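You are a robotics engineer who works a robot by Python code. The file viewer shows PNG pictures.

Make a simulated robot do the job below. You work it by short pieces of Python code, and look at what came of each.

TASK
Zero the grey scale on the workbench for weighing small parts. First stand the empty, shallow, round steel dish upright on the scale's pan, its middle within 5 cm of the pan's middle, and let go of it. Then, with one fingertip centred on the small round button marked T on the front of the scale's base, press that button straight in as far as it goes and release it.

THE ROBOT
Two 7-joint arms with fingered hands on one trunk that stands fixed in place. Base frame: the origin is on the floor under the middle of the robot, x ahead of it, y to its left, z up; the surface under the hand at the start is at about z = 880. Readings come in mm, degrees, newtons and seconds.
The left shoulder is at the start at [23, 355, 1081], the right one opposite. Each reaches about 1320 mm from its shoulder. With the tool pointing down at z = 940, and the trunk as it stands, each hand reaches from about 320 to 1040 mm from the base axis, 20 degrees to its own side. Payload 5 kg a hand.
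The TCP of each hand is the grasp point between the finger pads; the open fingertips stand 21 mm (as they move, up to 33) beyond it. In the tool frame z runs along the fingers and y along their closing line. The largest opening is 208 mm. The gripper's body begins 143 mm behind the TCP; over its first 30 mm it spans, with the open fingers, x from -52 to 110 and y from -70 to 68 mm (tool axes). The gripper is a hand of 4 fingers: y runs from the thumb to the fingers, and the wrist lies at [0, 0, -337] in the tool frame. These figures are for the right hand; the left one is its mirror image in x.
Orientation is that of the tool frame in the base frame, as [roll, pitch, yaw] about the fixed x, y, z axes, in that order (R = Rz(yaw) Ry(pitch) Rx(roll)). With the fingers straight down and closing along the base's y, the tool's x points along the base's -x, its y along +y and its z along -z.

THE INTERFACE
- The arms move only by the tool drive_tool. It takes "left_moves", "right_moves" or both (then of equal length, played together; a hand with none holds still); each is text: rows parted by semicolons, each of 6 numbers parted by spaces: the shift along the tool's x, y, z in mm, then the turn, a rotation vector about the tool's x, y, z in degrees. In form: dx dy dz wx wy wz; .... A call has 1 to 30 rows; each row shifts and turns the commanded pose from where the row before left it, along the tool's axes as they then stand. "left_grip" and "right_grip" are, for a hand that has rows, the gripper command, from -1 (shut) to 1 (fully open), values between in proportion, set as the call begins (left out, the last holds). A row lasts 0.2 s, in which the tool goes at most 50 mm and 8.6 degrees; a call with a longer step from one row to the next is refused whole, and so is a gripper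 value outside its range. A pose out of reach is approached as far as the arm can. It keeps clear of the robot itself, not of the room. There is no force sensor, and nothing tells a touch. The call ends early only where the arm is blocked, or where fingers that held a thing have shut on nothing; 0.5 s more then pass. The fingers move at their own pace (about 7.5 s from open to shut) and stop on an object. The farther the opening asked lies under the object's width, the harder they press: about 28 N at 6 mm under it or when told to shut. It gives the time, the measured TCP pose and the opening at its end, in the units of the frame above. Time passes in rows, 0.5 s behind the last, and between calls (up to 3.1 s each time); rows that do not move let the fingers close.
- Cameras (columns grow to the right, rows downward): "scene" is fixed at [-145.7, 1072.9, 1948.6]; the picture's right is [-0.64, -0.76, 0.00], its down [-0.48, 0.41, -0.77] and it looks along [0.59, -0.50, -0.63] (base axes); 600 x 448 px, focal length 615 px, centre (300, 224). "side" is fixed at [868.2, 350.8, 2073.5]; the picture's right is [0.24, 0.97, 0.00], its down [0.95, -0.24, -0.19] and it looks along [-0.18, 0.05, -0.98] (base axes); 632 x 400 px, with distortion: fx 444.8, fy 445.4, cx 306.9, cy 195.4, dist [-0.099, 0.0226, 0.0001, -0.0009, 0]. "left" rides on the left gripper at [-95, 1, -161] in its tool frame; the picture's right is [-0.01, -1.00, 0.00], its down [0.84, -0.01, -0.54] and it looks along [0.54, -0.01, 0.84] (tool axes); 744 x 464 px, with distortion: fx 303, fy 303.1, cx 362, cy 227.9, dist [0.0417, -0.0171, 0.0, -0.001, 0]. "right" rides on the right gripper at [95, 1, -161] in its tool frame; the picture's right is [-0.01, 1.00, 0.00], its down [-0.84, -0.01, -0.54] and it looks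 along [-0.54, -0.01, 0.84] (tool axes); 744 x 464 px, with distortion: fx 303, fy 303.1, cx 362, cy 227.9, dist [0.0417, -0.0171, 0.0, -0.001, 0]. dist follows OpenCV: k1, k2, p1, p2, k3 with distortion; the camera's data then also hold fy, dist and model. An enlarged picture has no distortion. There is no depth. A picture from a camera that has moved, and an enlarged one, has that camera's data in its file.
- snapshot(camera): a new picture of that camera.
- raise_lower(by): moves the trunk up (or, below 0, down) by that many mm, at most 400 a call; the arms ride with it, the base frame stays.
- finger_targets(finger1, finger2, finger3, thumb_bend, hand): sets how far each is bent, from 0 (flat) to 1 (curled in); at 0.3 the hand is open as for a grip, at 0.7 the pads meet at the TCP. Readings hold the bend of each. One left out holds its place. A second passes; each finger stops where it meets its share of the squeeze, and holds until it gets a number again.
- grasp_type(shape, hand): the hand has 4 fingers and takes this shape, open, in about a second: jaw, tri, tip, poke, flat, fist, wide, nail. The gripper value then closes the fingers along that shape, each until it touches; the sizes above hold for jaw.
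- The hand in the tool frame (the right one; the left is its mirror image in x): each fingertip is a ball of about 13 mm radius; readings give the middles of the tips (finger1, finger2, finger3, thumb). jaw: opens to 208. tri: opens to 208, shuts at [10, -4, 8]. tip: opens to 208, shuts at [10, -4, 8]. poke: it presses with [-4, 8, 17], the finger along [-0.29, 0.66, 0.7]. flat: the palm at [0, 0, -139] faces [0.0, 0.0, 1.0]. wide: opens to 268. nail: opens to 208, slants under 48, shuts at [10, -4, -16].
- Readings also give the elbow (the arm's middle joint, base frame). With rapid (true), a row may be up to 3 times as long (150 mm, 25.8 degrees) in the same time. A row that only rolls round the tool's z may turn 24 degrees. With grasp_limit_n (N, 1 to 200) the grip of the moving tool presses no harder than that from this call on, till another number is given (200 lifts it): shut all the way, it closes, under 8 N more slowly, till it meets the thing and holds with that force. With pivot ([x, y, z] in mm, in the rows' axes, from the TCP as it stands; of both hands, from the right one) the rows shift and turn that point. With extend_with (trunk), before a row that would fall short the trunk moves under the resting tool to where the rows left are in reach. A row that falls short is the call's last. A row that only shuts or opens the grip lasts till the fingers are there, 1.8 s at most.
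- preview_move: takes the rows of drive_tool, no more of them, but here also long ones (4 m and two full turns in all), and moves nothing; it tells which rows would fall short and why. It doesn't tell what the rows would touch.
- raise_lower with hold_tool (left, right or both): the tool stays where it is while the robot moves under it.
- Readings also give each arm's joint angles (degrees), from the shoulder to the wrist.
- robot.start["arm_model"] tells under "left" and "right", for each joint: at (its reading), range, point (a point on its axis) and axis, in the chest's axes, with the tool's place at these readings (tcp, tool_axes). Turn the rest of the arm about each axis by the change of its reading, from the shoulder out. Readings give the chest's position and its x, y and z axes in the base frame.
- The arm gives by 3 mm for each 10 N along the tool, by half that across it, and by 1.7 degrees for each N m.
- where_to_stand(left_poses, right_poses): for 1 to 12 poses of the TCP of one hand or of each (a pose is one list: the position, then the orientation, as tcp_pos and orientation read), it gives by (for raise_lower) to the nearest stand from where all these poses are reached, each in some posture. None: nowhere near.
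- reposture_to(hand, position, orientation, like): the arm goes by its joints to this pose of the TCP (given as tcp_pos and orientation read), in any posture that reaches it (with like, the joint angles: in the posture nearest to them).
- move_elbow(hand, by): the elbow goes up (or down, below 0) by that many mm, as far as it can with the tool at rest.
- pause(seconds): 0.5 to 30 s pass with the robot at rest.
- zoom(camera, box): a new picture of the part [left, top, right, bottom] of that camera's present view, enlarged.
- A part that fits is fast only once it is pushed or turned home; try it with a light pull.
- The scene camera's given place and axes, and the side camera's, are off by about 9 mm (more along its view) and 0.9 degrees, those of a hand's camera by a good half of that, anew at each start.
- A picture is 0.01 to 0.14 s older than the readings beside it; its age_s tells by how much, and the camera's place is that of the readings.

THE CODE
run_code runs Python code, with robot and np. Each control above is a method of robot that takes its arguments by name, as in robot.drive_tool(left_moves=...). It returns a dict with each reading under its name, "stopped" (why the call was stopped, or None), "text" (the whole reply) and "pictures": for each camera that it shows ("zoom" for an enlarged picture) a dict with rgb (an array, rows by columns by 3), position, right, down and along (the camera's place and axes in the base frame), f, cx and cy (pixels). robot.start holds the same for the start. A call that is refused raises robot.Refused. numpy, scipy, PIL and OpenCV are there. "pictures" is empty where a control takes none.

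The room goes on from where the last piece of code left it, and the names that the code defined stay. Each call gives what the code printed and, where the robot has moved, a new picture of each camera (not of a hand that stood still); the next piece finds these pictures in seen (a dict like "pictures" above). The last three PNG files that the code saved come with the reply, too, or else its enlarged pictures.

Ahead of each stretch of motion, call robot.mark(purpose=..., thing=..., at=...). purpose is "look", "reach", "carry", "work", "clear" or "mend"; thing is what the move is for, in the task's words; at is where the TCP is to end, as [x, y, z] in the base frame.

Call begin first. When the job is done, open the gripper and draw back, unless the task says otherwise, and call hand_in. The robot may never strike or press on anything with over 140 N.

Request:
begin()

```text
The code runs in /workdir/runs/start0.
time: 0.0
left_tcp_pos: [450.3, 753.0, 1156.3]
left_orientation: [-180.0, 0.1, -180.0]
left_gripper_width: 207.5
left_shape: jaw
left_bend: [0.3, 0.3, 0.3, 0.3]
left_fingertips: [[-28.7, 117.0, 7.2], [28.7, 117.0, 8.0], [28.8, -117.2, 8.5], [-28.8, -117.1, 7.7]]
left_joint angles: [13.3, 131.8, -3.9, 95.4, -48.2, 96.2, -88.6]
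left_elbow: [-14.9, 735.0, 1418.5]
right_tcp_pos: [675.5, -0.8, 1177.3]
right_orientation: [179.9, -0.1, -154.2]
right_gripper_width: 207.8
right_shape: jaw
right_bend: [0.3, 0.3, 0.3, 0.3]
right_fingertips: [[29.0, 116.0, 8.5], [-29.4, 116.0, 9.4], [-29.3, -116.1, 8.7], [28.8, -117.2, 7.8]]
right_joint angles: [115.6, 6.3, -75.0, 66.5, -72.4, 115.1, 131.7]
right_elbow: [481.6, -376.5, 1305.7]
trunk travel left (down, up): [-459.0, 162.0]
chest position: [2.4, -0.1, 1079.9]
chest axes: [[0.9999, 0.0, -0.0104], [0.0, 1.0, 0.0], [0.0104, 0.0, 0.9999]]
at 0 s; pictures: scene, right, left, side
```

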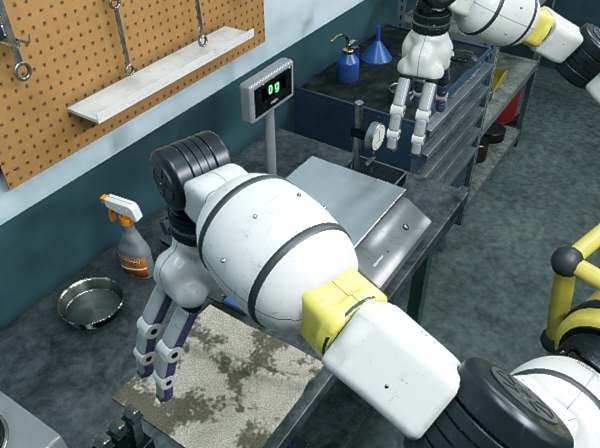

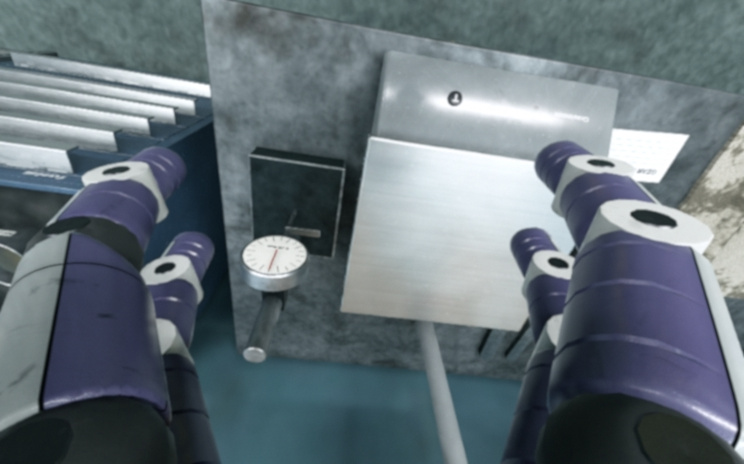

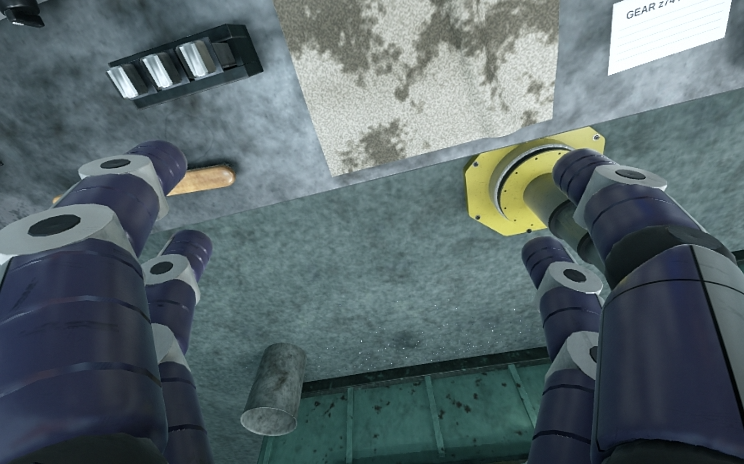

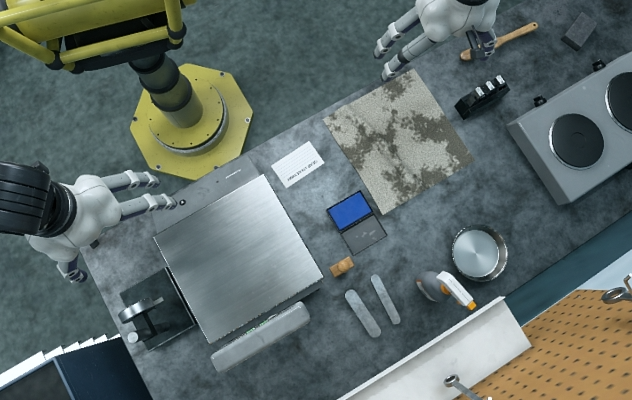

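```python
from PIL import Image
import cv2, json
print(robot.start.keys())
for k,v in robot.start['pictures'].items():
    print(k,{a:b for a,b in v.items() if a!='rgb'})
print(robot.start['arm_model'])
Z={}
def zm(name,cam,box):
    r=robot.zoom(camera=cam,box=box); p=r['pictures']['zoom']; Z[name]=p
    Image.fromarray(p['rgb']).save(name+'.png'); print(name,p['rgb'].shape,{a:b for a,b in p.items() if a!='rgb'})
    return p
zm('side_dish','side',[405,200,545,320])
zm('scene_dish','scene',[40,180,180,340])
zm('side_scale','side',[130,140,350,380])
```

```text
dict_keys(['stopped', 'text', 'time', 'left_tcp_pos', 'left_orientation', 'left_gripper_width', 'left_shape', 'left_bend', 'left_fingertips', 'left_joint angles', 'left_elbow', 'right_tcp_pos', 'right_orientation', 'right_gripper_width', 'right_shape', 'right_bend', 'right_fingertips', 'right_joint angles', 'right_elbow', 'trunk travel left (down, up)', 'chest position', 'chest axes', 'pictures', 'arm_model'])
scene {'position': array([-145.7, 1072.9, 1948.6]), 'right': array([-0.6447, -0.7645,  0.    ]), 'down': array([-0.484 ,  0.4081, -0.7741]), 'along': array([ 0.5917, -0.499 , -0.6331]), 'f': 614.8, 'cx': 300.0, 'cy': 224.0, 'age_s': 0.08}
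right {'position': array([ 586.9,  -40.5, 1339.1]), 'right': array([-4.220e-01,  9.066e-01, -2.000e-04]), 'down': array([0.7635, 0.3556, 0.5391]), 'along': array([ 0.4888,  0.2274, -0.8422]), 'f': 303.0, 'cx': 362.0, 'cy': 227.9, 'fy': 303.1, 'dist': array([ 0.0417, -0.0171,  0.    , -0.001 ,  0.    ]), 'model': 'radial', 'age_s': 0.038}
left {'position': array([ 544.1,  754.4, 1317.7]), 'right': array([ 1.290e-02, -9.999e-01,  5.000e-04]), 'down': array([-0.8429, -0.0106,  0.538 ]), 'along': array([-0.538 , -0.0074, -0.8429]), 'f': 303.0, 'cx': 362.0, 'cy': 227.9, 'fy': 303.1, 'dist': array([ 0.0417, -0.0171,  0.    , -0.001 ,  0.    ]), 'model': 'radial', 'age_s': 0.037}
side {'position': array([ 868.2,  350.8, 2073.5]), 'right': array([0.2449, 0.9695, 0.    ]), 'down': array([ 0.9518, -0.2404, -0.1905]), 'along': array([-0.1847,  0.0467, -0.9817]), 'f': 444.8, 'cx': 306.9, 'cy': 195.4, 'fy': 445.4, 'dist': array([-0.099 ,  0.0226,  0.0001, -0.0009,  0.    ]), 'model': 'radial', 'age_s': 0.063}
{'left': {'at': [13.32, 131.76, -3.93, 95.37, -48.2, 96.22, -88.6], 'range': [[-66.0, 170.0], [-23.0, 147.0], [-147.0, 147.0], [2.0, 144.0], [-164.0, 164.0], [-115.0, 115.0], [-172.0, 172.0]], 'point': [[20.0, 268.6, 0.0], [20.0, 355.3, 0.0], [-3.4, 469.4, 99.1], [-21.6, 737.2, 337.0], [125.5, 761.3, 379.4], [443.1, 753.5, 417.4], [443.6, 753.5, 362.4]], 'axis': [[0.0, -1.0, 0.0], [0.9731, 0.0, 0.2303], [0.1534, -0.7459, -0.6481], [0.1048, 0.6644, -0.74], [-0.9926, 0.0244, -0.1187], [0.0245, 0.9997, 0.0003], [-0.0105, 0.0, 0.9999]], 'slides': [False, False, False, False, False, False, False], 'tcp': [446.6, 753.5, 80.3], 'tool_axes': [[-0.9999, 0.0001, -0.0105], [0.0001, 1.0, 0.0], [0.0105, 0.0, -0.9999]]}, 'right': {'at': [115.61, 6.32, -74.99, 66.54, -72.37, 115.07, 131.69], 'range':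 [[-66.0, 170.0], [-23.0, 147.0], [-147.0, 147.0], [2.0, 144.0], [-164.0, 164.0], [-115.0, 115.0], [-172.0, 172.0]], 'point': [[20.0, -268.6, 0.0], [20.0, -355.3, 0.0], [157.1, -372.1, 65.7], [476.2, -375.7, 229.3], [558.5, -267.7, 304.1], [667.9, 0.0, 440.8], [668.5, 0.0, 385.8]], 'axis': [[0.0, -1.0, 0.0], [0.4321, 0.0, -0.9018], [0.8963, -0.1101, 0.4295], [-0.4431, -0.2574, 0.8587], [0.3421, 0.8368, 0.4274], [-0.9239, 0.3825, -0.0093], [0.0101, 0.0002, -0.9999]], 'slides': [False, False, False, False, False, False, False], 'tcp': [671.4, 0.0, 103.7], 'tool_axes': [[-0.9001, -0.4356, -0.0092], [-0.4356, 0.9002, -0.0043], [0.0101, 0.0002, -0.9999]]}}
side_dish (396, 632, 3) {'position': array([ 868.2,  350.8, 2073.5]), 'right': array([0.2449, 0.9695, 0.    ]), 'down': array([ 0.9518, -0.2404, -0.1905]), 'along': array([-0.1847,  0.0467, -0.9817]), 'f': 1414.6, 'cx': -234.0, 'cy': -14.9, 'age_s': 0.063}
scene_dish (448, 600, 3) {'position': array([-145.7, 1072.9, 1948.6]), 'right': array([-0.6447, -0.7645,  0.    ]), 'down': array([-0.484 ,  0.4081, -0.7741]), 'along': array([ 0.5917, -0.499 , -0.6331]), 'f': 1721.5, 'cx': 832.0, 'cy': 123.2, 'age_s': 0.08}
side_scale (396, 632, 3) {'position': array([ 868.2,  350.8, 2073.5]), 'right': array([0.2449, 0.9695, 0.    ]), 'down': array([ 0.9518, -0.2404, -0.1905]), 'along': array([-0.1847,  0.0467, -0.9817]), 'f': 714.2, 'cx': 427.1, 'cy': 90.2, 'age_s': 0.063}
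at 0 s; pictures: side_dish.png, scene_dish.png, side_scale.png
```

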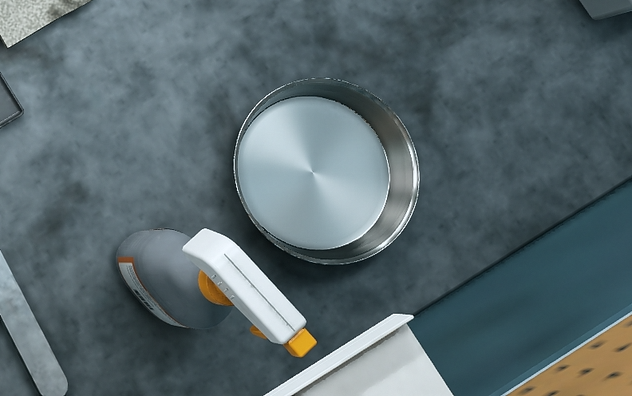

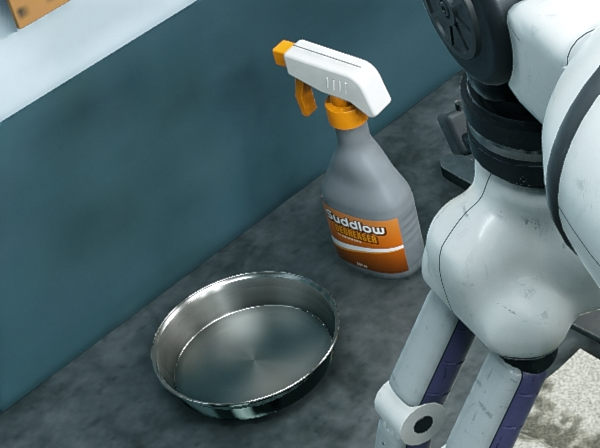

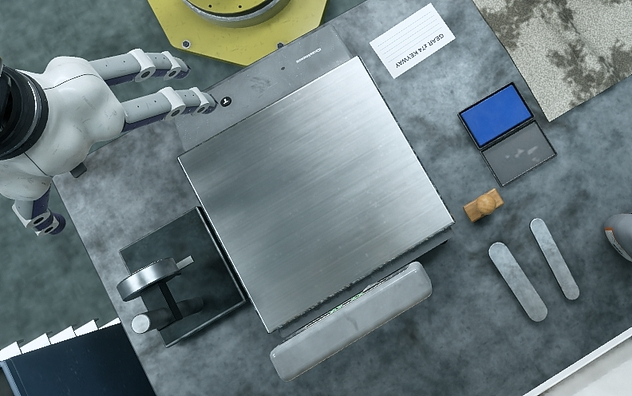

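```python
zm('right_btn','right',[395,58,519,136])
zm('scene_scale','scene',[270,140,450,300])
zm('side_btn','side',[150,160,256,227])
```

```text
right_btn (462, 744, 3) {'position': array([ 586.9,  -40.5, 1339.1]), 'right': array([-4.220e-01,  9.066e-01, -2.000e-04]), 'down': array([0.7635, 0.3556, 0.5391]), 'along': array([ 0.4888,  0.2274, -0.8422]), 'f': 1814.6, 'cx': -191.2, 'cy': 1005.7, 'age_s': 0.038}
scene_scale (448, 600, 3) {'position': array([-145.7, 1072.9, 1948.6]), 'right': array([-0.6447, -0.7645,  0.    ]), 'down': array([-0.484 ,  0.4081, -0.7741]), 'along': array([ 0.5917, -0.499 , -0.6331]), 'f': 1721.5, 'cx': 132.0, 'cy': 235.2, 'age_s': 0.08}
side_btn (396, 632, 3) {'position': array([ 868.2,  350.8, 2073.5]), 'right': array([0.2449, 0.9695, 0.    ]), 'down': array([ 0.9518, -0.2404, -0.1905]), 'along': array([-0.1847,  0.0467, -0.9817]), 'f': 2601.7, 'cx': 929.1, 'cy': 209.0, 'age_s': 0.063}
at 0 s; pictures: right_btn.png, scene_scale.png, side_btn.png
```

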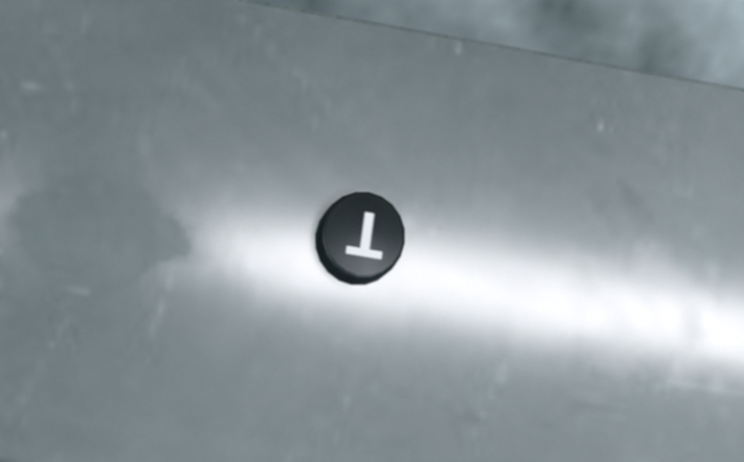

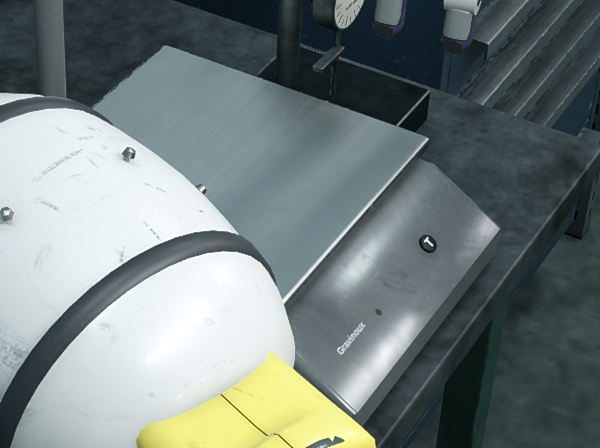

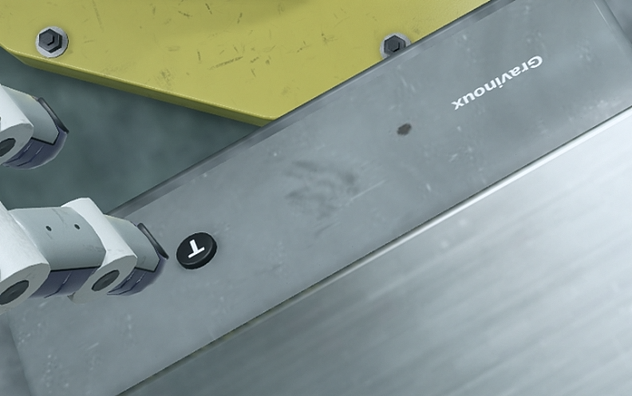

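```python
from scipy.spatial.transform import Rotation as Rot
from scipy.optimize import least_squares
np.set_printoptions(precision=3,suppress=True,linewidth=160)
S=robot.start['pictures']
def ray(p,uv):
    fx=p['f']; fy=p.get('fy',fx)
    if 'dist' in p:
        K=np.array([[fx,0,p['cx']],[0,fy,p['cy']],[0,0,1.]])
        x,y=cv2.undistortPoints(np.array([[uv]],float),K,np.array(p['dist']))[0,0]
    else: x,y=(uv[0]-p['cx'])/fx,(uv[1]-p['cy'])/fy
    d=np.array(p['along'])+x*np.array(p['right'])+y*np.array(p['down'])
    return np.array(p['position'],float),d/np.linalg.norm(d)
def proj(p,P):
    P=np.atleast_2d(P)-p['position']
    x=P@p['right']/(P@p['along']); y=P@p['down']/(P@p['along'])
    if 'dist' in p:
        k1,k2,p1,p2,k3=p['dist']; r2=x*x+y*y; s=1+k1*r2+k2*r2**2+k3*r2**3
        x,y=x*s+2*p1*x*y+p2*(r2+2*x*x), y*s+p1*(r2+2*y*y)+2*p2*x*y
    return np.stack([p['cx']+p['f']*x,p['cy']+p.get('fy',p['f'])*y],1)
def atz(p,uv,z):
    o,d=ray(p,uv); return o+d*(z-o[2])/d[2]
def tri(*obs):
    A=np.zeros((3,3));b=np.zeros(3);rs=[ray(p,uv) for p,uv in obs]
    for o,d in rs:
        M=np.eye(3)-np.outer(d,d);A+=M;b+=M@o
    X=np.linalg.solve(A,b)
    return X,[round(float(np.linalg.norm(np.cross(X-o,d))),1) for o,d in rs]
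print('btn',tri((Z['right_btn'],(363,235)),(Z['scene_scale'],(428.5,242.5)),(Z['side_btn'],(196,249))))
print('btn',tri((Z['right_btn'],(363,235)),(Z['scene_scale'],(428.5,242.5))))
print('btn',tri((Z['right_btn'],(363,235)),(Z['side_btn'],(196,249))))
print('pan FR',tri((S['right'],(369,137)),(Z['scene_scale'],(428,138)),(Z['side_scale'],(179,157))))
print('pan BR',tri((S['right'],(341,311)),(Z['scene_scale'],(165,45.5)),(Z['side_scale'],(268,333))))
for z in (940,950,960,970):
  print(z,[atz(Z['side_scale'],uv,z) for uv in [(179,157),(268,333),(454,222),(359,56)]])
print('dish bottom',tri((Z['side_dish'],(313,173)),(Z['scene_dish'],(254,359))))
print('dish rim c',tri((Z['side_dish'],(326.5,171)),(Z['scene_dish'],(245.5,339))))
print('nozzle',tri((Z['side_dish'],(303,345)),(Z['scene_dish'],(281,48))))
print('head back',tri((Z['side_dish'],(195,238)),(Z['scene_dish'],(383,103))))
print('cloth',tri((S['left'],(332,176)),(S['side'],(414,69))))
print('cloth',tri((S['left'],(553,119)),(S['side'],(323,119))))
print('card',tri((S['left'],(608,75)),(S['side'],(271,166))), tri((S['right'],(689,135)),(S['side'],(309,141))),tri((S['right'],(689,135)),(S['left'],(608,75))))
print('shelf corner',tri((S['scene'],(97,123)),(S['side'],(504,297))))
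```

```text
btn (array([599.403,  88.81 , 954.431]), [2.4, 3.0, 2.9])
btn (array([601.438,  87.982, 952.595]), [1.9, 1.9])
btn (array([597.933,  87.925, 952.616]), [2.1, 2.1])
pan FR (array([674.841,  11.677, 992.531]), [3.3, 3.8, 2.4])
pan BR (array([957.522,  92.872, 988.448]), [2.8, 4.9, 3.0])
940 [array([663.22 ,  -3.671, 940.   ]), array([959.532,  78.925, 940.   ]), array([868.391, 394.109, 940.   ]), array([572.605, 310.905, 940.   ])]
950 [array([665.029,  -0.543, 950.   ]), array([958.726,  81.323, 950.   ]), array([868.389, 393.726, 950.   ]), array([575.213, 311.257, 950.   ])]
960 [array([666.837,   2.584, 960.   ]), array([957.921,  83.722, 960.   ]), array([868.388, 393.344, 960.   ]), array([577.821, 311.609, 960.   ])]
970 [array([668.645,   5.711, 970.   ]), array([957.115,  86.12 , 970.   ]), array([868.386, 392.962, 970.   ]), array([580.429, 311.96 , 970.   ])]
dish bottom (array([911.022, 807.004, 895.442]), [0.4, 0.4])
dish rim c (array([911.311, 808.626, 920.118]), [0.5, 0.5])
nozzle (array([1011.408,  686.555, 1100.636]), [2.0, 2.0])
head back (array([ 927.63 ,  645.031, 1072.927]), [1.1, 1.1])
cloth (array([367.197, 795.638, 904.282]), [2.0, 2.0])
cloth (array([450.096, 503.044, 902.648]), [0.9, 0.9])
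card (array([489.444, 327.514, 721.245]), [5.6, 5.6]) (array([499.269, 450.511, 883.328]), [3.4, 3.4]) (array([502.088, 444.831, 887.293]), [1.3, 1.3])
shelf corner (array([ 979.984,  673.794, 1304.563]), [0.2, 0.2])
at 0 s; pictures: none, as the robot has not moved
```

```python
a=np.radians(16); U=np.array([np.cos(a),np.sin(a),0]); V=np.array([-np.sin(a),np.cos(a),0]); W=np.array([0,0,1.])
def uv(P): return np.array([P@U,P@V,P[2]])
print('wall foot side',[uv(atz(Z['side_dish'],q,885)) for q in [(420,312),(630,178)]])
print('wall foot scene',[uv(atz(Z['scene_dish'],q,885)) for q in [(2,411),(300,190)]])
print('bottle side',[uv(atz(Z['side_dish'],q,930)) for q in [(117,255),(150,230),(200,329),(150,310),(185,232)]])
print('bottle foot scene',[uv(atz(Z['scene_dish'],q,885)) for q in [(340,257),(365,272),(400,278),(420,265)]])
print('dish',uv(np.array([911,808,900.])))
print('rim side',[uv(atz(Z['side_dish'],q,920)) for q in [(233,170),(420,172),(326,77),(328,265)]])
print('hot plate',[uv(atz(S['side'],q,960)) for q in [(516,121),(570,202)]])
print('display',tri((S['scene'],(247,90)),(S['side'],(303,303))),tri((S['scene'],(291,60)),(S['side'],(211,355))))
def Rm(o): return Rot.from_euler('xyz',o,degrees=True).as_matrix()
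def eul(R): return Rot.from_matrix(R).as_euler('xyz',degrees=True)
def down(yaw,tilt=0,tdir=None):
    # fingers down, y closing along base y turned by yaw; fingers lean toward azimuth tdir by tilt
    R=Rot.from_euler('z',yaw,degrees=True).as_matrix()@np.diag([-1,1,-1.])
    if tilt:
        t=np.radians(yaw if tdir is None else tdir); ax=np.array([np.sin(t),-np.cos(t),0])
        R=Rot.from_rotvec(ax*np.radians(tilt)).as_matrix()@R
    return R
for yaw in (-30,0,16,45,60):
  for tilt in (0,8,15):
    R=down(yaw,tilt,27)
    r=robot.where_to_stand(left_poses=[[911,808,910]+list(eul(R))])
    print(yaw,tilt,R[:,2],r['text'])
```

```text
wall foot side [array([1236.958,  539.853,  885.   ]), array([1235.623,  754.252,  885.   ])]
wall foot scene [array([1233.417,  672.234,  885.   ]), array([1236.992,  349.462,  885.   ])]
bottle side [array([1068.26 ,  340.683,  930.   ]), array([1065.026,  374.042,  930.   ]), array([1149.119,  366.035,  930.   ]), array([1117.14 ,  340.023,  930.   ]), array([1080.354,  397.28 ,  930.   ])]
bottle foot scene [array([1139.333,  392.367,  885.   ]), array([1106.861,  393.576,  885.   ]), array([1075.793,  381.807,  885.   ]), array([1072.852,  360.082,  885.   ])]
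dish [1098.424  525.594  900.   ]
rim side [array([1059.826,  460.799,  920.   ]), array([1137.288,  590.817,  920.   ]), array([1035.049,  568.958,  920.   ]), array([1160.901,  484.437,  920.   ])]
hot plate [array([851.96 , 798.953, 960.   ]), array([1108.424,  797.364,  960.   ])]
display (array([ 904.234,  339.28 , 1299.264]), [4.5, 4.5]) (array([ 950.285,  170.59 , 1307.245]), [5.3, 5.3])
-30 0 [ 0.  0. -1.] by: None
-30 8 [ 0.124  0.063 -0.99 ] by: None
-30 15 [ 0.231  0.118 -0.966] by: 100.0
0 0 [ 0.  0. -1.] by: None
0 8 [ 0.124  0.063 -0.99 ] by: None
0 15 [ 0.231  0.118 -0.966] by: 100.0
16 0 [ 0.  0. -1.] by: None
16 8 [ 0.124  0.063 -0.99 ] by: None
16 15 [ 0.231  0.118 -0.966] by: 100.0
45 0 [ 0.  0. -1.] by: None
45 8 [ 0.124  0.063 -0.99 ] by: None
45 15 [ 0.231  0.118 -0.966] by: 100.0
60 0 [ 0.  0. -1.] by: None
60 8 [ 0.124  0.063 -0.99 ] by: None
60 15 [ 0.231  0.118 -0.966] by: 100.0
at 0 s; pictures: scene, side
```

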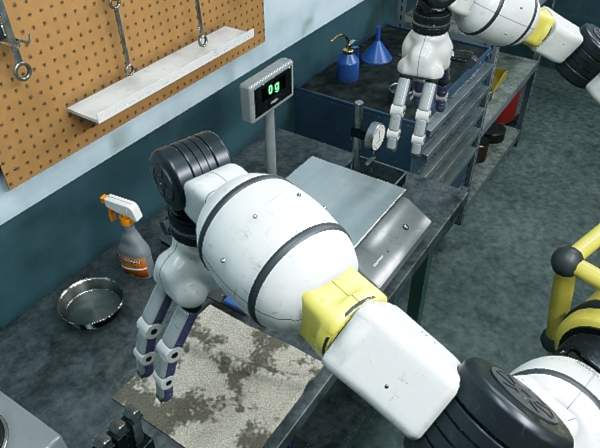

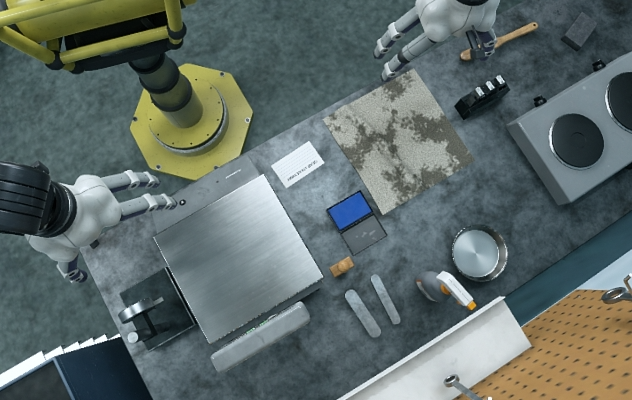

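```python
zm('side_dish6','side',[427,220,533,286])
zm('scene_dish6','scene',[40,266,140,341])
```

```text
side_dish6 (396, 632, 3) {'position': array([ 868.2,  350.8, 2073.5]), 'right': array([0.245, 0.97 , 0.   ]), 'down': array([ 0.952, -0.24 , -0.191]), 'along': array([-0.185,  0.047, -0.982]), 'f': 2506.5, 'cx': -682.4, 'cy': -134.8, 'age_s': 0.063}
scene_dish6 (448, 600, 3) {'position': array([-145.7, 1072.9, 1948.6]), 'right': array([-0.645, -0.764,  0.   ]), 'down': array([-0.484,  0.408, -0.774]), 'along': array([ 0.592, -0.499, -0.633]), 'f': 3672.5, 'cx': 1554.4, 'cy': -250.9, 'age_s': 0.08}
at 0 s; pictures: side_dish6.png, scene_dish6.png
```

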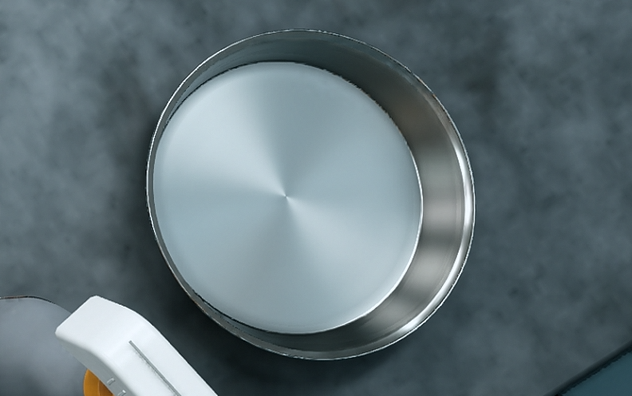

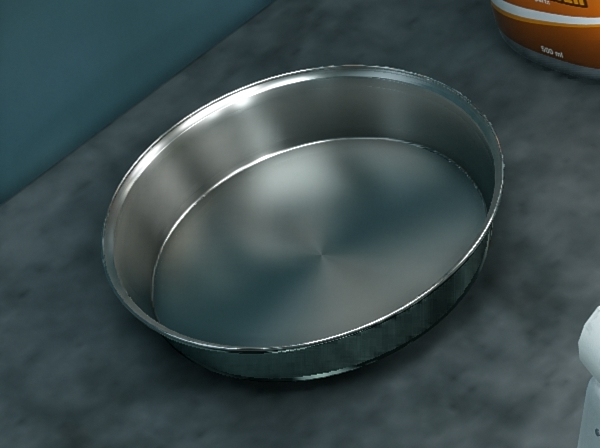

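```python
def circ(p,pts,z):
    P=np.array([atz(p,q,z)[:2] for q in pts])
    r=least_squares(lambda x:np.linalg.norm(P-x[:2],axis=1)-x[2],[*P.mean(0),70])
    return r.x,np.abs(r.fun).max()
sr=[(146.5,185),(300,29),(475,205),(325,360),(186,80),(420,78),(440,308),(200,310)]
sb=[(153,190),(280,62),(423,205),(295,333),(390,121),(380,304),(190,95)]
cr=[(102,245),(355,65),(504,170),(255,353),(160,138),(470,100),(440,285),(130,308),(250,84)]
cb=[(152,285),(180,222),(250,165),(360,138),(440,155),(486,205)]
for zz in (915,920,925,930):
    print(zz,circ(Z['side_dish6'],sr,zz),circ(Z['scene_dish6'],cr,zz))
for zz in (885,890,895):
    print(zz,circ(Z['side_dish6'],sb,zz),circ(Z['scene_dish6'],cb,zz),atz(Z['side_dish6'],(287,198),zz),atz(Z['scene_dish6'],(323,257),zz))

from scipy.spatial.transform import Slerp, RotationSpline
from scipy.interpolate import CubicSpline, PchipInterpolator
state=robot.start
def pose(h,s=None):
    s=s or state
    return np.array(s[h+'_tcp_pos'],float),Rm(s[h+'_orientation'])
def rows_from(p0,R0,poses):
    out=[]
    for p,R in poses:
        d=R0.T@(p-p0); w=Rot.from_matrix(R0.T@R).as_rotvec(degrees=True)
        out.append(np.r_[d,w]); p0,R0=p,R
    return np.array(out)
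def txt(rows): return '; '.join(' '.join('%.3f'%x for x in r) for r in rows)
def ease(n,a=0.25):
    t=(np.arange(n)+.5)/n; v=np.minimum(1,np.minimum(t,1-t)/a); return np.cumsum(v)/v.sum()
def bez(P,s):
    P=[np.array(p,float) for p in P]
    while len(P)>1: P=[(1-s)*a+s*b for a,b in zip(P[:-1],P[1:])]
    return P[0]
def path(ctrl,R0,R1,n,a=0.25):
    ss=np.linspace(0,1,200); C=np.array([bez(ctrl,s) for s in ss]); L=np.r_[0,np.cumsum(np.linalg.norm(np.diff(C,axis=0),axis=1))]
    sl=Slerp([0,1],Rot.from_matrix([R0,R1]))
    return [(bez(ctrl,np.interp(e*L[-1],L,ss)),sl(min(e,1)).as_matrix()) for e in ease(n,a)]
def mx(rows): return np.linalg.norm(rows[:,:3],axis=1).max(),np.linalg.norm(rows[:,3:],axis=1).max()
D=np.array([911,808,890.])
def az(a): return np.array([np.cos(np.radians(a)),np.sin(np.radians(a)),0])
p0,R0=pose('left')
for A in (10,16,27):
  for T in (12,16,20):
    Rg=down(A+90,T,A); pg=D-62*az(A)+[0,0,22]
    Rp=down(-45+90,T,-45); pp=np.array([770,200,1012.])-62*az(-45)
    rows=rows_from(p0,R0,[(pg-100*Rg[:,2],Rg),(pg,Rg),(pg+[-60,0,160],Rg),(pp+[0,0,60],Rp),(pp,Rp)])
    print(A,T,robot.preview_move(left_moves=txt(rows))['text'])
```

```text
915 (array([910.572, 810.606,  75.472]), np.float64(0.5479880242245372)) (array([919.87 , 805.25 ,  75.449]), np.float64(1.078774242206407))
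920 (array([910.389, 808.621,  75.146]), np.float64(0.545622948828921)) (array([914.715, 806.545,  75.084]), np.float64(1.0735557135181608))
925 (array([910.206, 806.637,  74.82 ]), np.float64(0.5432578734042863)) (array([909.561, 807.84 ,  74.719]), np.float64(1.0683371853936023))
930 (array([910.023, 804.652,  74.494]), np.float64(0.5408927974631723)) (array([904.406, 809.135,  74.354]), np.float64(1.0631186566748028))
885 (array([910.5  , 810.982,  63.41 ]), np.float64(0.904075891337861)) (array([920.31 , 804.898,  63.819]), np.float64(0.5232394858350418)) [911.151 810.788 885.   ] [919.016 805.301 885.   ]
890 (array([910.322, 809.046,  63.143]), np.float64(0.9002724589106634)) (array([915.298, 806.158,  63.519]), np.float64(0.5207797289356932)) [910.97  808.853 890.   ] [914.011 806.559 890.   ]
895 (array([910.144, 807.11 ,  62.877]), np.float64(0.8964690262381438)) (array([910.287, 807.418,  63.219]), np.float64(0.5183199720020113)) [910.789 806.918 895.   ] [909.006 807.817 895.   ]
10 12 every row is in reach
left fingertips at the last pose, as now bent (base frame): [[666.0, 345.0, 981.0], [625.0, 304.0, 981.0], [787.0, 142.0, 1029.0], [828.0, 183.0, 1029.0]]
10 16 every row is in reach
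left fingertips at the last pose, as now bent (base frame): [[668.0, 343.0, 973.0], [627.0, 302.0, 973.0], [786.0, 143.0, 1037.0], [827.0, 184.0, 1037.0]]
10 20 every row is in reach
left fingertips at the last pose, as now bent (base frame): [[670.0, 341.0, 965.0], [629.0, 300.0, 965.0], [785.0, 144.0, 1045.0], [826.0, 185.0, 1045.0]]
16 12 every row is in reach
left fingertips at the last pose, as now bent (base frame): [[666.0, 345.0, 980.0], [625.0, 304.0, 980.0], [787.0, 142.0, 1029.0], [828.0, 183.0, 1029.0]]
16 16 every row is in reach
left fingertips at the last pose, as now bent (base frame): [[668.0, 343.0, 973.0], [627.0, 302.0, 973.0], [786.0, 143.0, 1037.0], [827.0, 184.0, 1037.0]]
16 20 every row is in reach
left fingertips at the last pose, as now bent (base frame): [[670.0, 341.0, 965.0], [629.0, 300.0, 965.0], [785.0, 144.0, 1045.0], [826.0, 185.0, 1045.0]]
27 12 every row is in reach
left fingertips at the last pose, as now bent (base frame): [[666.0, 345.0, 980.0], [625.0, 304.0, 980.0], [787.0, 142.0, 1029.0], [828.0, 183.0, 1029.0]]
27 16 every row is in reach
left fingertips at the last pose, as now bent (base frame): [[668.0, 343.0, 973.0], [627.0, 302.0, 973.0], [786.0, 143.0, 1037.0], [827.0, 184.0, 1037.0]]
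27 20 every row is in reach
left fingertips at the last pose, as now bent (base frame): [[670.0, 341.0, 965.0], [629.0, 300.0, 965.0], [785.0, 144.0, 1045.0], [826.0, 185.0, 1045.0]]
at 0 s; pictures: scene, side
```

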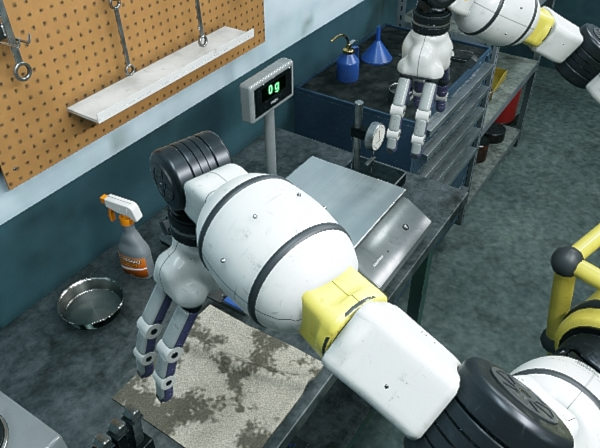

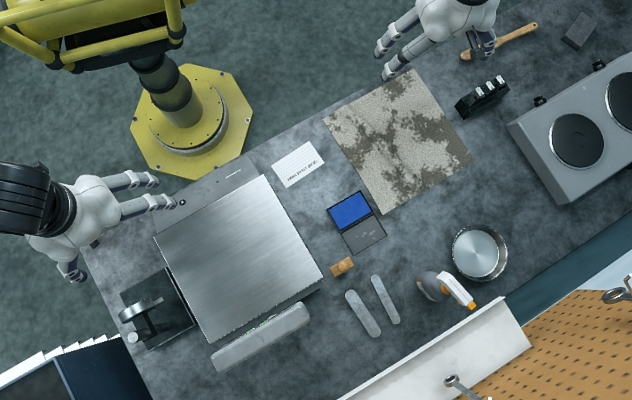

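```python
A,T=20,16
Rg=down(A+90,T,A); pg=D-62*az(A)+[0,0,28]
pre=pg-85*Rg[:,2]
p0,R0=pose('left')
rows=rows_from(p0,R0,path([p0,pre-110*Rg[:,2],pre],R0,Rg,26))
print(mx(rows),pre)
pv=robot.preview_move(left_moves=txt(rows))['text'];print(pv)
if pv.startswith('every row'):
    robot.mark(purpose='reach',thing='steel dish',at=[float(x) for x in pre])
    state=robot.drive_tool(left_moves=txt(rows),left_grip=-0.69); print(state['text'])
```

```text
(np.float64(21.89699471623645), np.float64(5.669084997380162)) [830.723 778.782 999.707]
every row is in reach
left fingertips at the last pose, as now bent (base frame): [[717.0, 769.0, 960.0], [737.0, 714.0, 960.0], [948.0, 791.0, 1025.0], [928.0, 846.0, 1025.0]]
time: 5.7
left_tcp_pos: [829.1, 777.4, 999.4]
left_orientation: [-164.2, -0.1, -69.9]
left_gripper_width: 32.9
left_shape: jaw
left_bend: [0.64, 0.64, 0.64, 0.64]
left_fingertips: [[-28.8, 28.7, 8.3], [29.1, 28.9, 8.2], [29.0, -29.1, 7.5], [-28.5, -29.3, 8.3]]
left_joint angles: [-36.1, 136.3, 18.9, 67.7, -51.4, 67.1, 18.9]
left_elbow: [279.3, 699.0, 1364.4]
right_tcp_pos: [675.5, -0.7, 1177.2]
right_orientation: [179.9, -0.1, -154.2]
right_gripper_width: 207.8
right_shape: jaw
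right_bend: [0.3, 0.3, 0.3, 0.3]
right_fingertips: [[29.0, 116.0, 8.5], [-29.4, 116.0, 9.4], [-29.3, -116.1, 8.7], [28.8, -117.2, 7.8]]
right_joint angles: [115.6, 6.4, -75.0, 66.6, -72.4, 115.0, 131.7]
right_elbow: [481.6, -376.5, 1305.7]
left joints allow a turn about the tool's z of: [190.0, -160.0]
trunk travel left (down, up): [-459.0, 162.0]
chest position: [2.4, -0.0, 1080.4]
chest axes: [[0.9999, 0.0, -0.0104], [0.0, 1.0, -0.0001], [0.0104, 0.0001, 0.9999]]
at 6 s; pictures: scene, left, side
```

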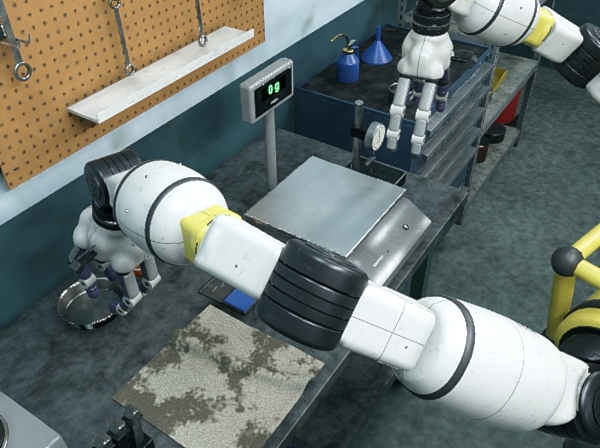

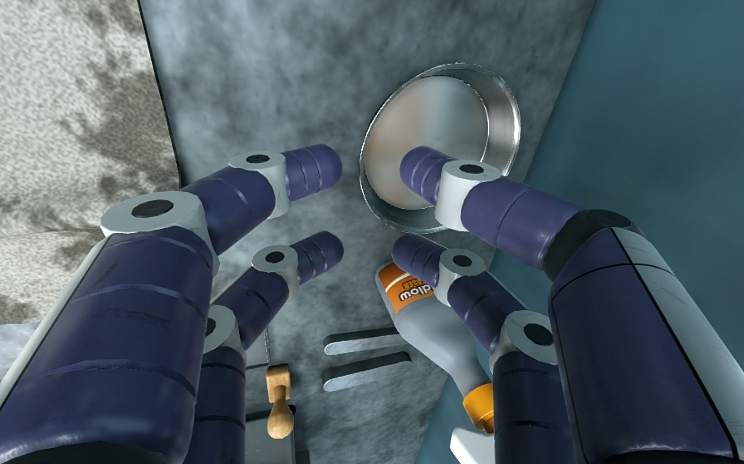

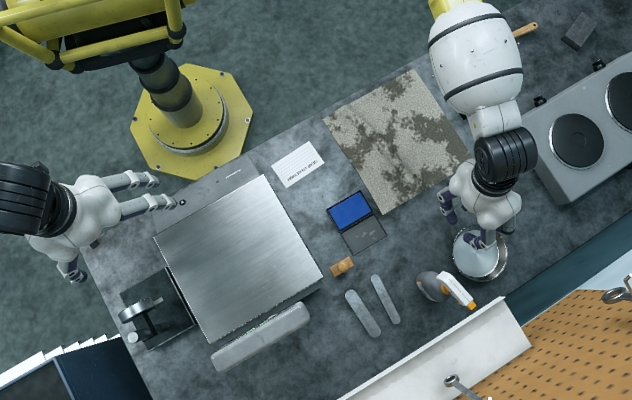

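```python
S1=dict(seen)
zm('L_dish','left',[300,50,590,240])
zm('L_tips','left',[260,130,480,290])
zm('scene_pan','scene',[235,140,445,300])
print({a:b for a,b in S1['left'].items() if a!='rgb'})
```

```text
L_dish (462, 744, 3) {'position': array([ 754.1,  850. , 1152.6]), 'right': array([0.899, 0.345, 0.271]), 'down': array([ 0.164, -0.837,  0.523]), 'along': array([ 0.407, -0.425, -0.808]), 'f': 746.3, 'cx': 171.7, 'cy': 431.9, 'age_s': 0.045}
L_tips (462, 744, 3) {'position': array([ 754.1,  850. , 1152.6]), 'right': array([0.899, 0.345, 0.271]), 'down': array([ 0.164, -0.837,  0.523]), 'along': array([ 0.407, -0.425, -0.808]), 'f': 877.6, 'cx': 348.8, 'cy': 282.2, 'age_s': 0.045}
scene_pan (448, 600, 3) {'position': array([-145.7, 1072.9, 1948.6]), 'right': array([-0.645, -0.764,  0.   ]), 'down': array([-0.484,  0.408, -0.774]), 'along': array([ 0.592, -0.499, -0.633]), 'f': 1721.5, 'cx': 188.0, 'cy': 235.2, 'age_s': 0.055}
{'position': array([ 754.1,  850. , 1152.6]), 'right': array([0.899, 0.345, 0.271]), 'down': array([ 0.164, -0.837,  0.523]), 'along': array([ 0.407, -0.425, -0.808]), 'f': 303.0, 'cx': 362.0, 'cy': 227.9, 'fy': 303.1, 'dist': array([ 0.042, -0.017,  0.   , -0.001,  0.   ]), 'model': 'radial', 'age_s': 0.045}
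at 6 s; pictures: L_dish.png, L_tips.png, scene_pan.png
```

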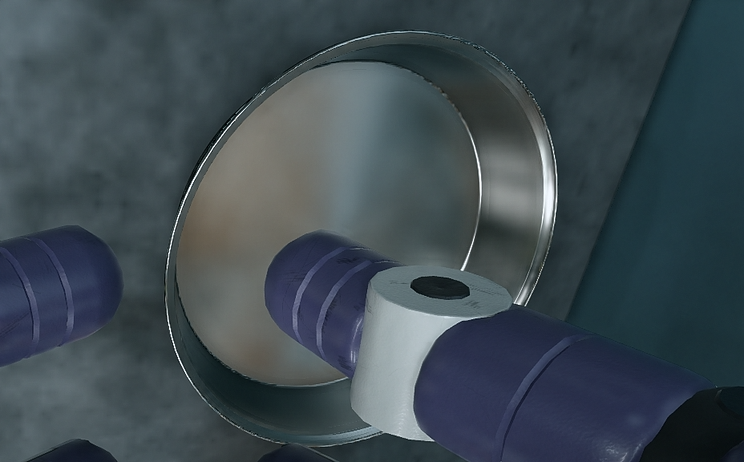

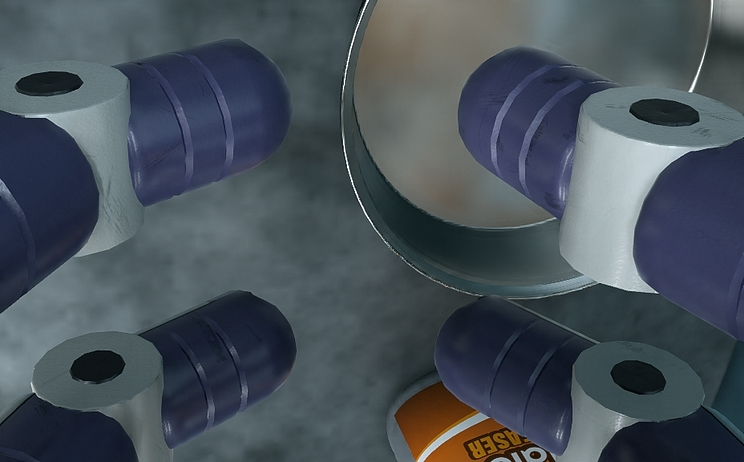

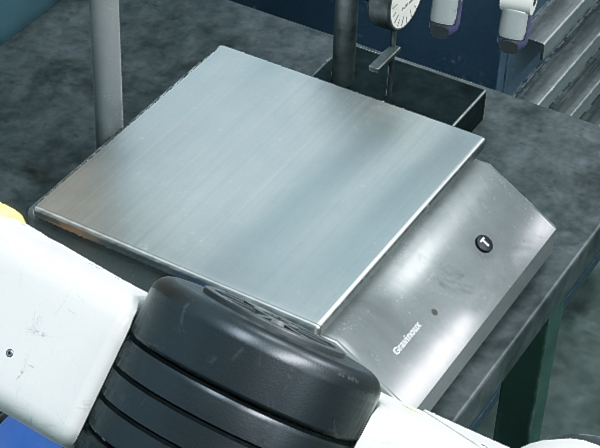

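```python
lr=[(164,290),(180,205),(230,123),(300,62),(400,30),(480,46),(535,100),(557,185),(545,265),(183,372),(230,424),(310,446),(370,437)]
lb=[(360,61),(420,77),(465,122),(481,190),(468,255),(300,385),(230,368),(190,325),(176,270)]
for zz in (905,910,915,920,925): print(zz,circ(Z['L_dish'],lr,zz),circ(Z['L_dish'],lb,zz-29))
def overlay(p,h,name,st=None,scale=1):
    st=st or state
    P,R=pose(h,st); im=p['rgb'].copy()
    for t in st[h+'_fingertips']:
        c=P+R@np.array(t); d=c-p['position']; L=np.linalg.norm(d); d/=L
        e1=np.cross(d,[0,0,1]);e1/=np.linalg.norm(e1);e2=np.cross(d,e1)
        pts=[c+13*(np.cos(q)*e1+np.sin(q)*e2) for q in np.linspace(0,2*np.pi,40)]
        cv2.polylines(im,[(proj(p,np.array(pts))*16).astype(np.int32)],True,(255,255,0),1,cv2.LINE_AA,4)
    Image.fromarray(im).save(name+'.png')
overlay(Z['L_tips'],'left','ov1'); overlay(S['right'],'right','ov2',robot.start); overlay(S['left'],'left','ov3',robot.start)
```

```text
905 (array([931.231, 805.957,  82.494]), np.float64(0.9138168456038187)) (array([929.623, 806.787,  68.778]), np.float64(0.8345329114768845))
910 (array([927.654, 806.847,  80.828]), np.float64(0.895363354733945)) (array([926.45 , 807.568,  67.535]), np.float64(0.8194473568248526))
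915 (array([924.077, 807.736,  79.162]), np.float64(0.8769098641408419)) (array([923.277, 808.349,  66.291]), np.float64(0.8043618021112167))
920 (array([920.5  , 808.626,  77.497]), np.float64(0.8584563733730448)) (array([920.104, 809.131,  65.048]), np.float64(0.7892762475809434))
925 (array([916.923, 809.515,  75.831]), np.float64(0.8400028829270809)) (array([916.931, 809.912,  63.805]), np.float64(0.7741906928392837))
at 6 s; pictures: ov1.png, ov2.png, ov3.png
```

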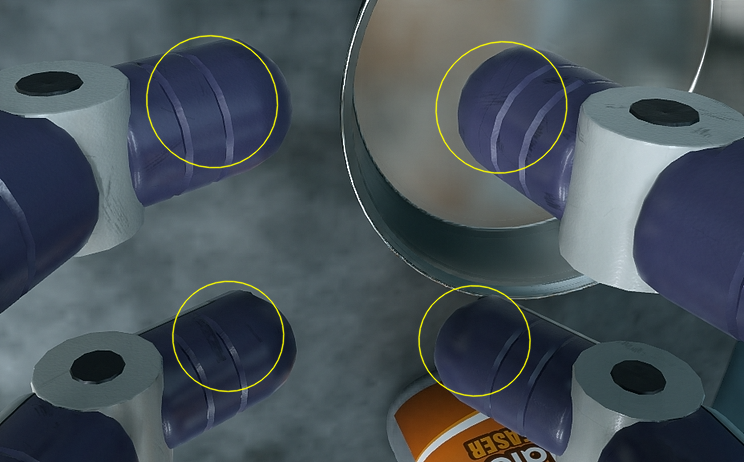

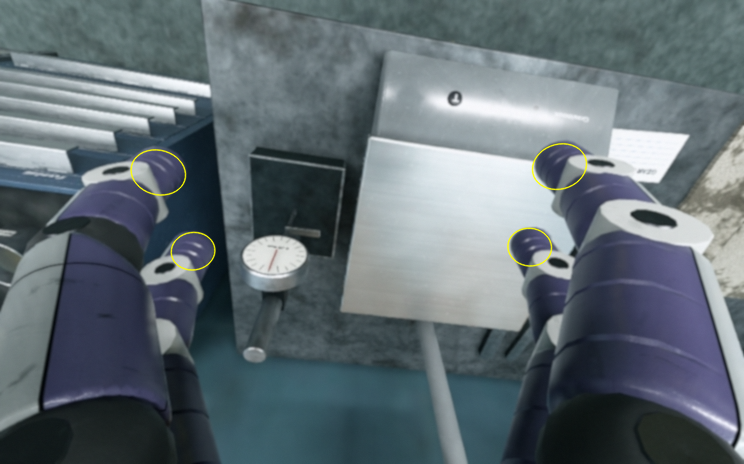

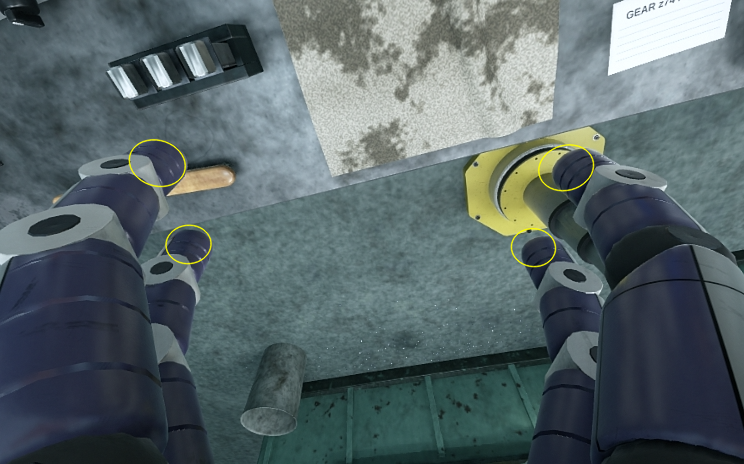

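```python
zm('R_tipsL','right',[90,130,290,290])
zm('R_tipsR','right',[480,80,720,280])
zm('R_scale','right',[320,30,640,340])
```

```text
R_tipsL (462, 744, 3) {'position': array([ 587. ,  -40.4, 1339. ]), 'right': array([-0.422,  0.907, -0.   ]), 'down': array([0.764, 0.355, 0.539]), 'along': array([ 0.489,  0.227, -0.842]), 'f': 879.9, 'cx': 861.1, 'cy': 282.2, 'age_s': 0.046}
R_tipsR (462, 744, 3) {'position': array([ 587. ,  -40.4, 1339. ]), 'right': array([-0.422,  0.907, -0.   ]), 'down': array([0.764, 0.355, 0.539]), 'along': array([ 0.489,  0.227, -0.842]), 'f': 707.4, 'cx': -152.3, 'cy': 340.8, 'age_s': 0.046}
R_scale (462, 744, 3) {'position': array([ 587. ,  -40.4, 1339. ]), 'right': array([-0.422,  0.907, -0.   ]), 'down': array([0.764, 0.355, 0.539]), 'along': array([ 0.489,  0.227, -0.842]), 'f': 457.0, 'cx': 198.0, 'cy': 293.7, 'age_s': 0.046}
at 6 s; pictures: R_tipsL.png, R_tipsR.png, R_scale.png
```

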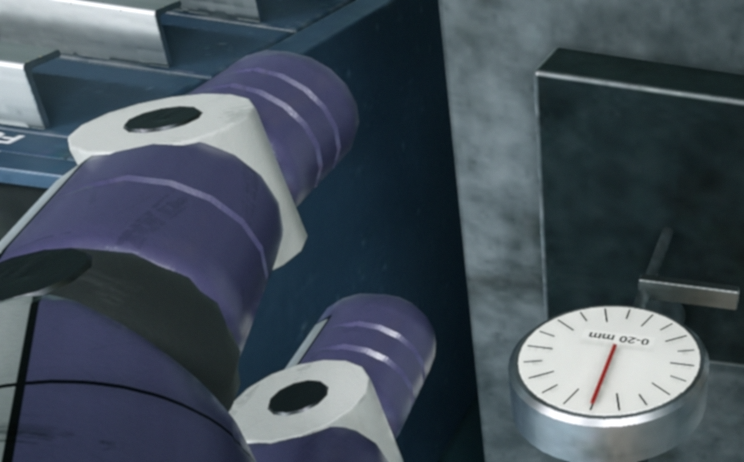

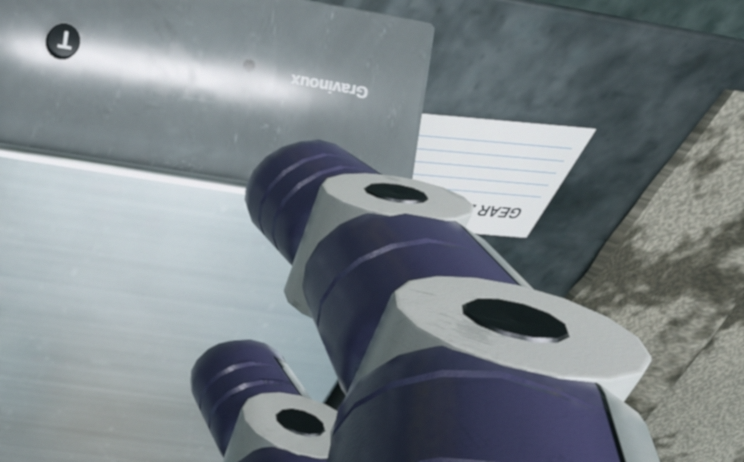

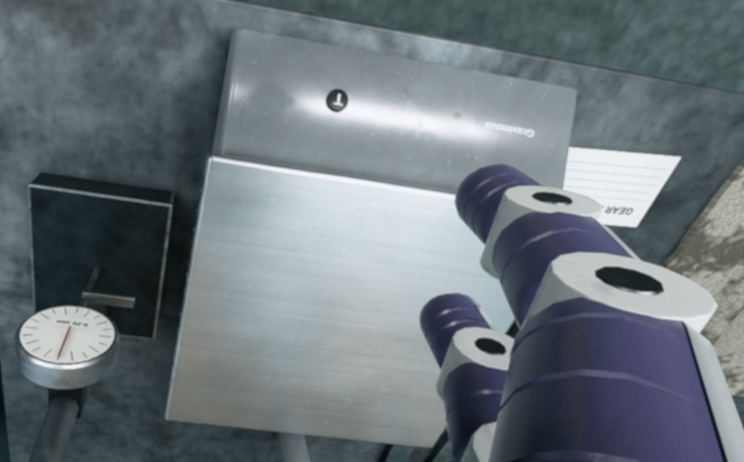

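```python
zm('side_card','side',[215,110,375,210])
zm('side_strips','side',[280,240,440,345])
zm('L_strips','left',[250,300,450,440])
```

```text
side_card (396, 632, 3) {'position': array([ 868.2,  350.8, 2073.5]), 'right': array([0.245, 0.97 , 0.   ]), 'down': array([ 0.952, -0.24 , -0.191]), 'along': array([-0.185,  0.047, -0.982]), 'f': 1745.0, 'cx': 363.0, 'cy': 337.7, 'age_s': 0.105}
side_strips (396, 632, 3) {'position': array([ 868.2,  350.8, 2073.5]), 'right': array([0.245, 0.97 , 0.   ]), 'down': array([ 0.952, -0.24 , -0.191]), 'along': array([-0.185,  0.047, -0.982]), 'f': 1632.0, 'cx': 116.4, 'cy': -163.7, 'age_s': 0.105}
L_strips (462, 744, 3) {'position': array([ 754.1,  850. , 1152.6]), 'right': array([0.899, 0.345, 0.271]), 'down': array([ 0.164, -0.837,  0.523]), 'along': array([ 0.407, -0.425, -0.808]), 'f': 1020.0, 'cx': 411.3, 'cy': -240.8, 'age_s': 0.045}
at 6 s; pictures: side_card.png, side_strips.png, L_strips.png
```

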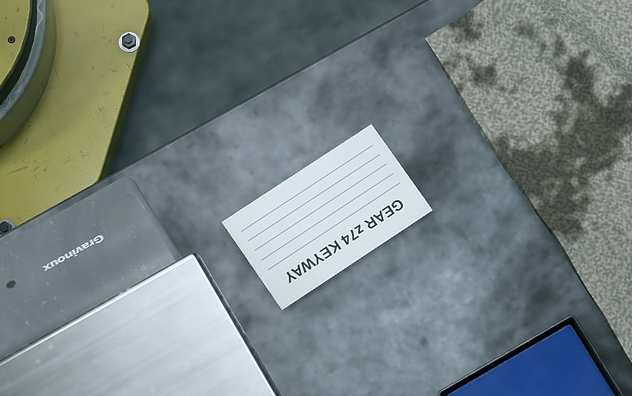

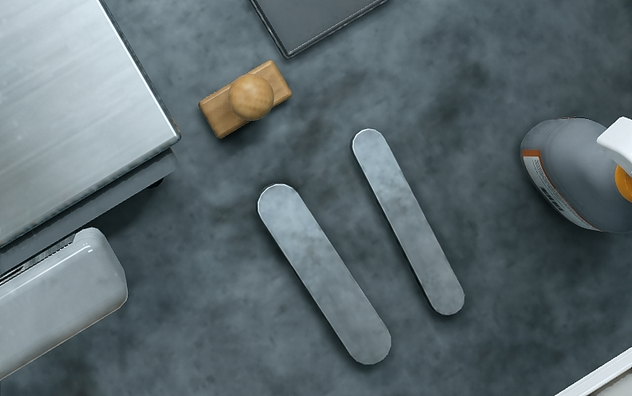

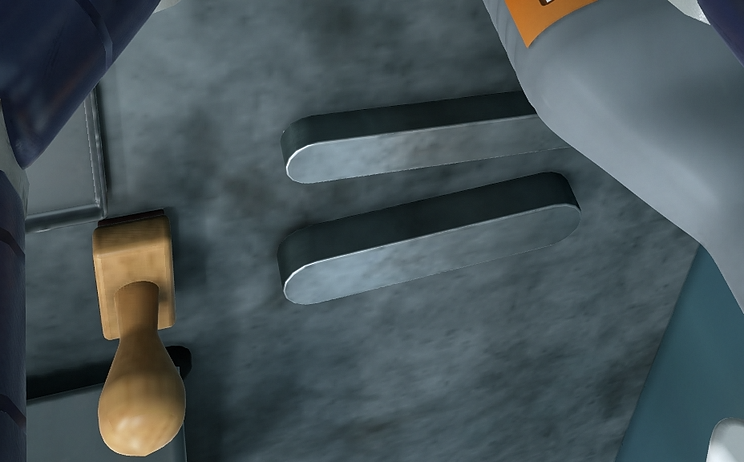

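```python
def crop(p,box,s,name):
    im=Image.fromarray(p['rgb']).crop(box); im=im.resize((im.width*s,im.height*s),Image.BICUBIC); im.save(name+'.png')
crop(S['left'],(500,0,744,290),3,'c1'); crop(S['left'],(110,120,260,290),5,'c2')
zm('side_panR','side',[70,190,290,360])
```

```text
side_panR (396, 632, 3) {'position': array([ 868.2,  350.8, 2073.5]), 'right': array([0.245, 0.97 , 0.   ]), 'down': array([ 0.952, -0.24 , -0.191]), 'along': array([-0.185,  0.047, -0.982]), 'f': 996.8, 'cx': 611.0, 'cy': 12.3, 'age_s': 0.105}
at 6 s; pictures: c1.png, c2.png, side_panR.png
```

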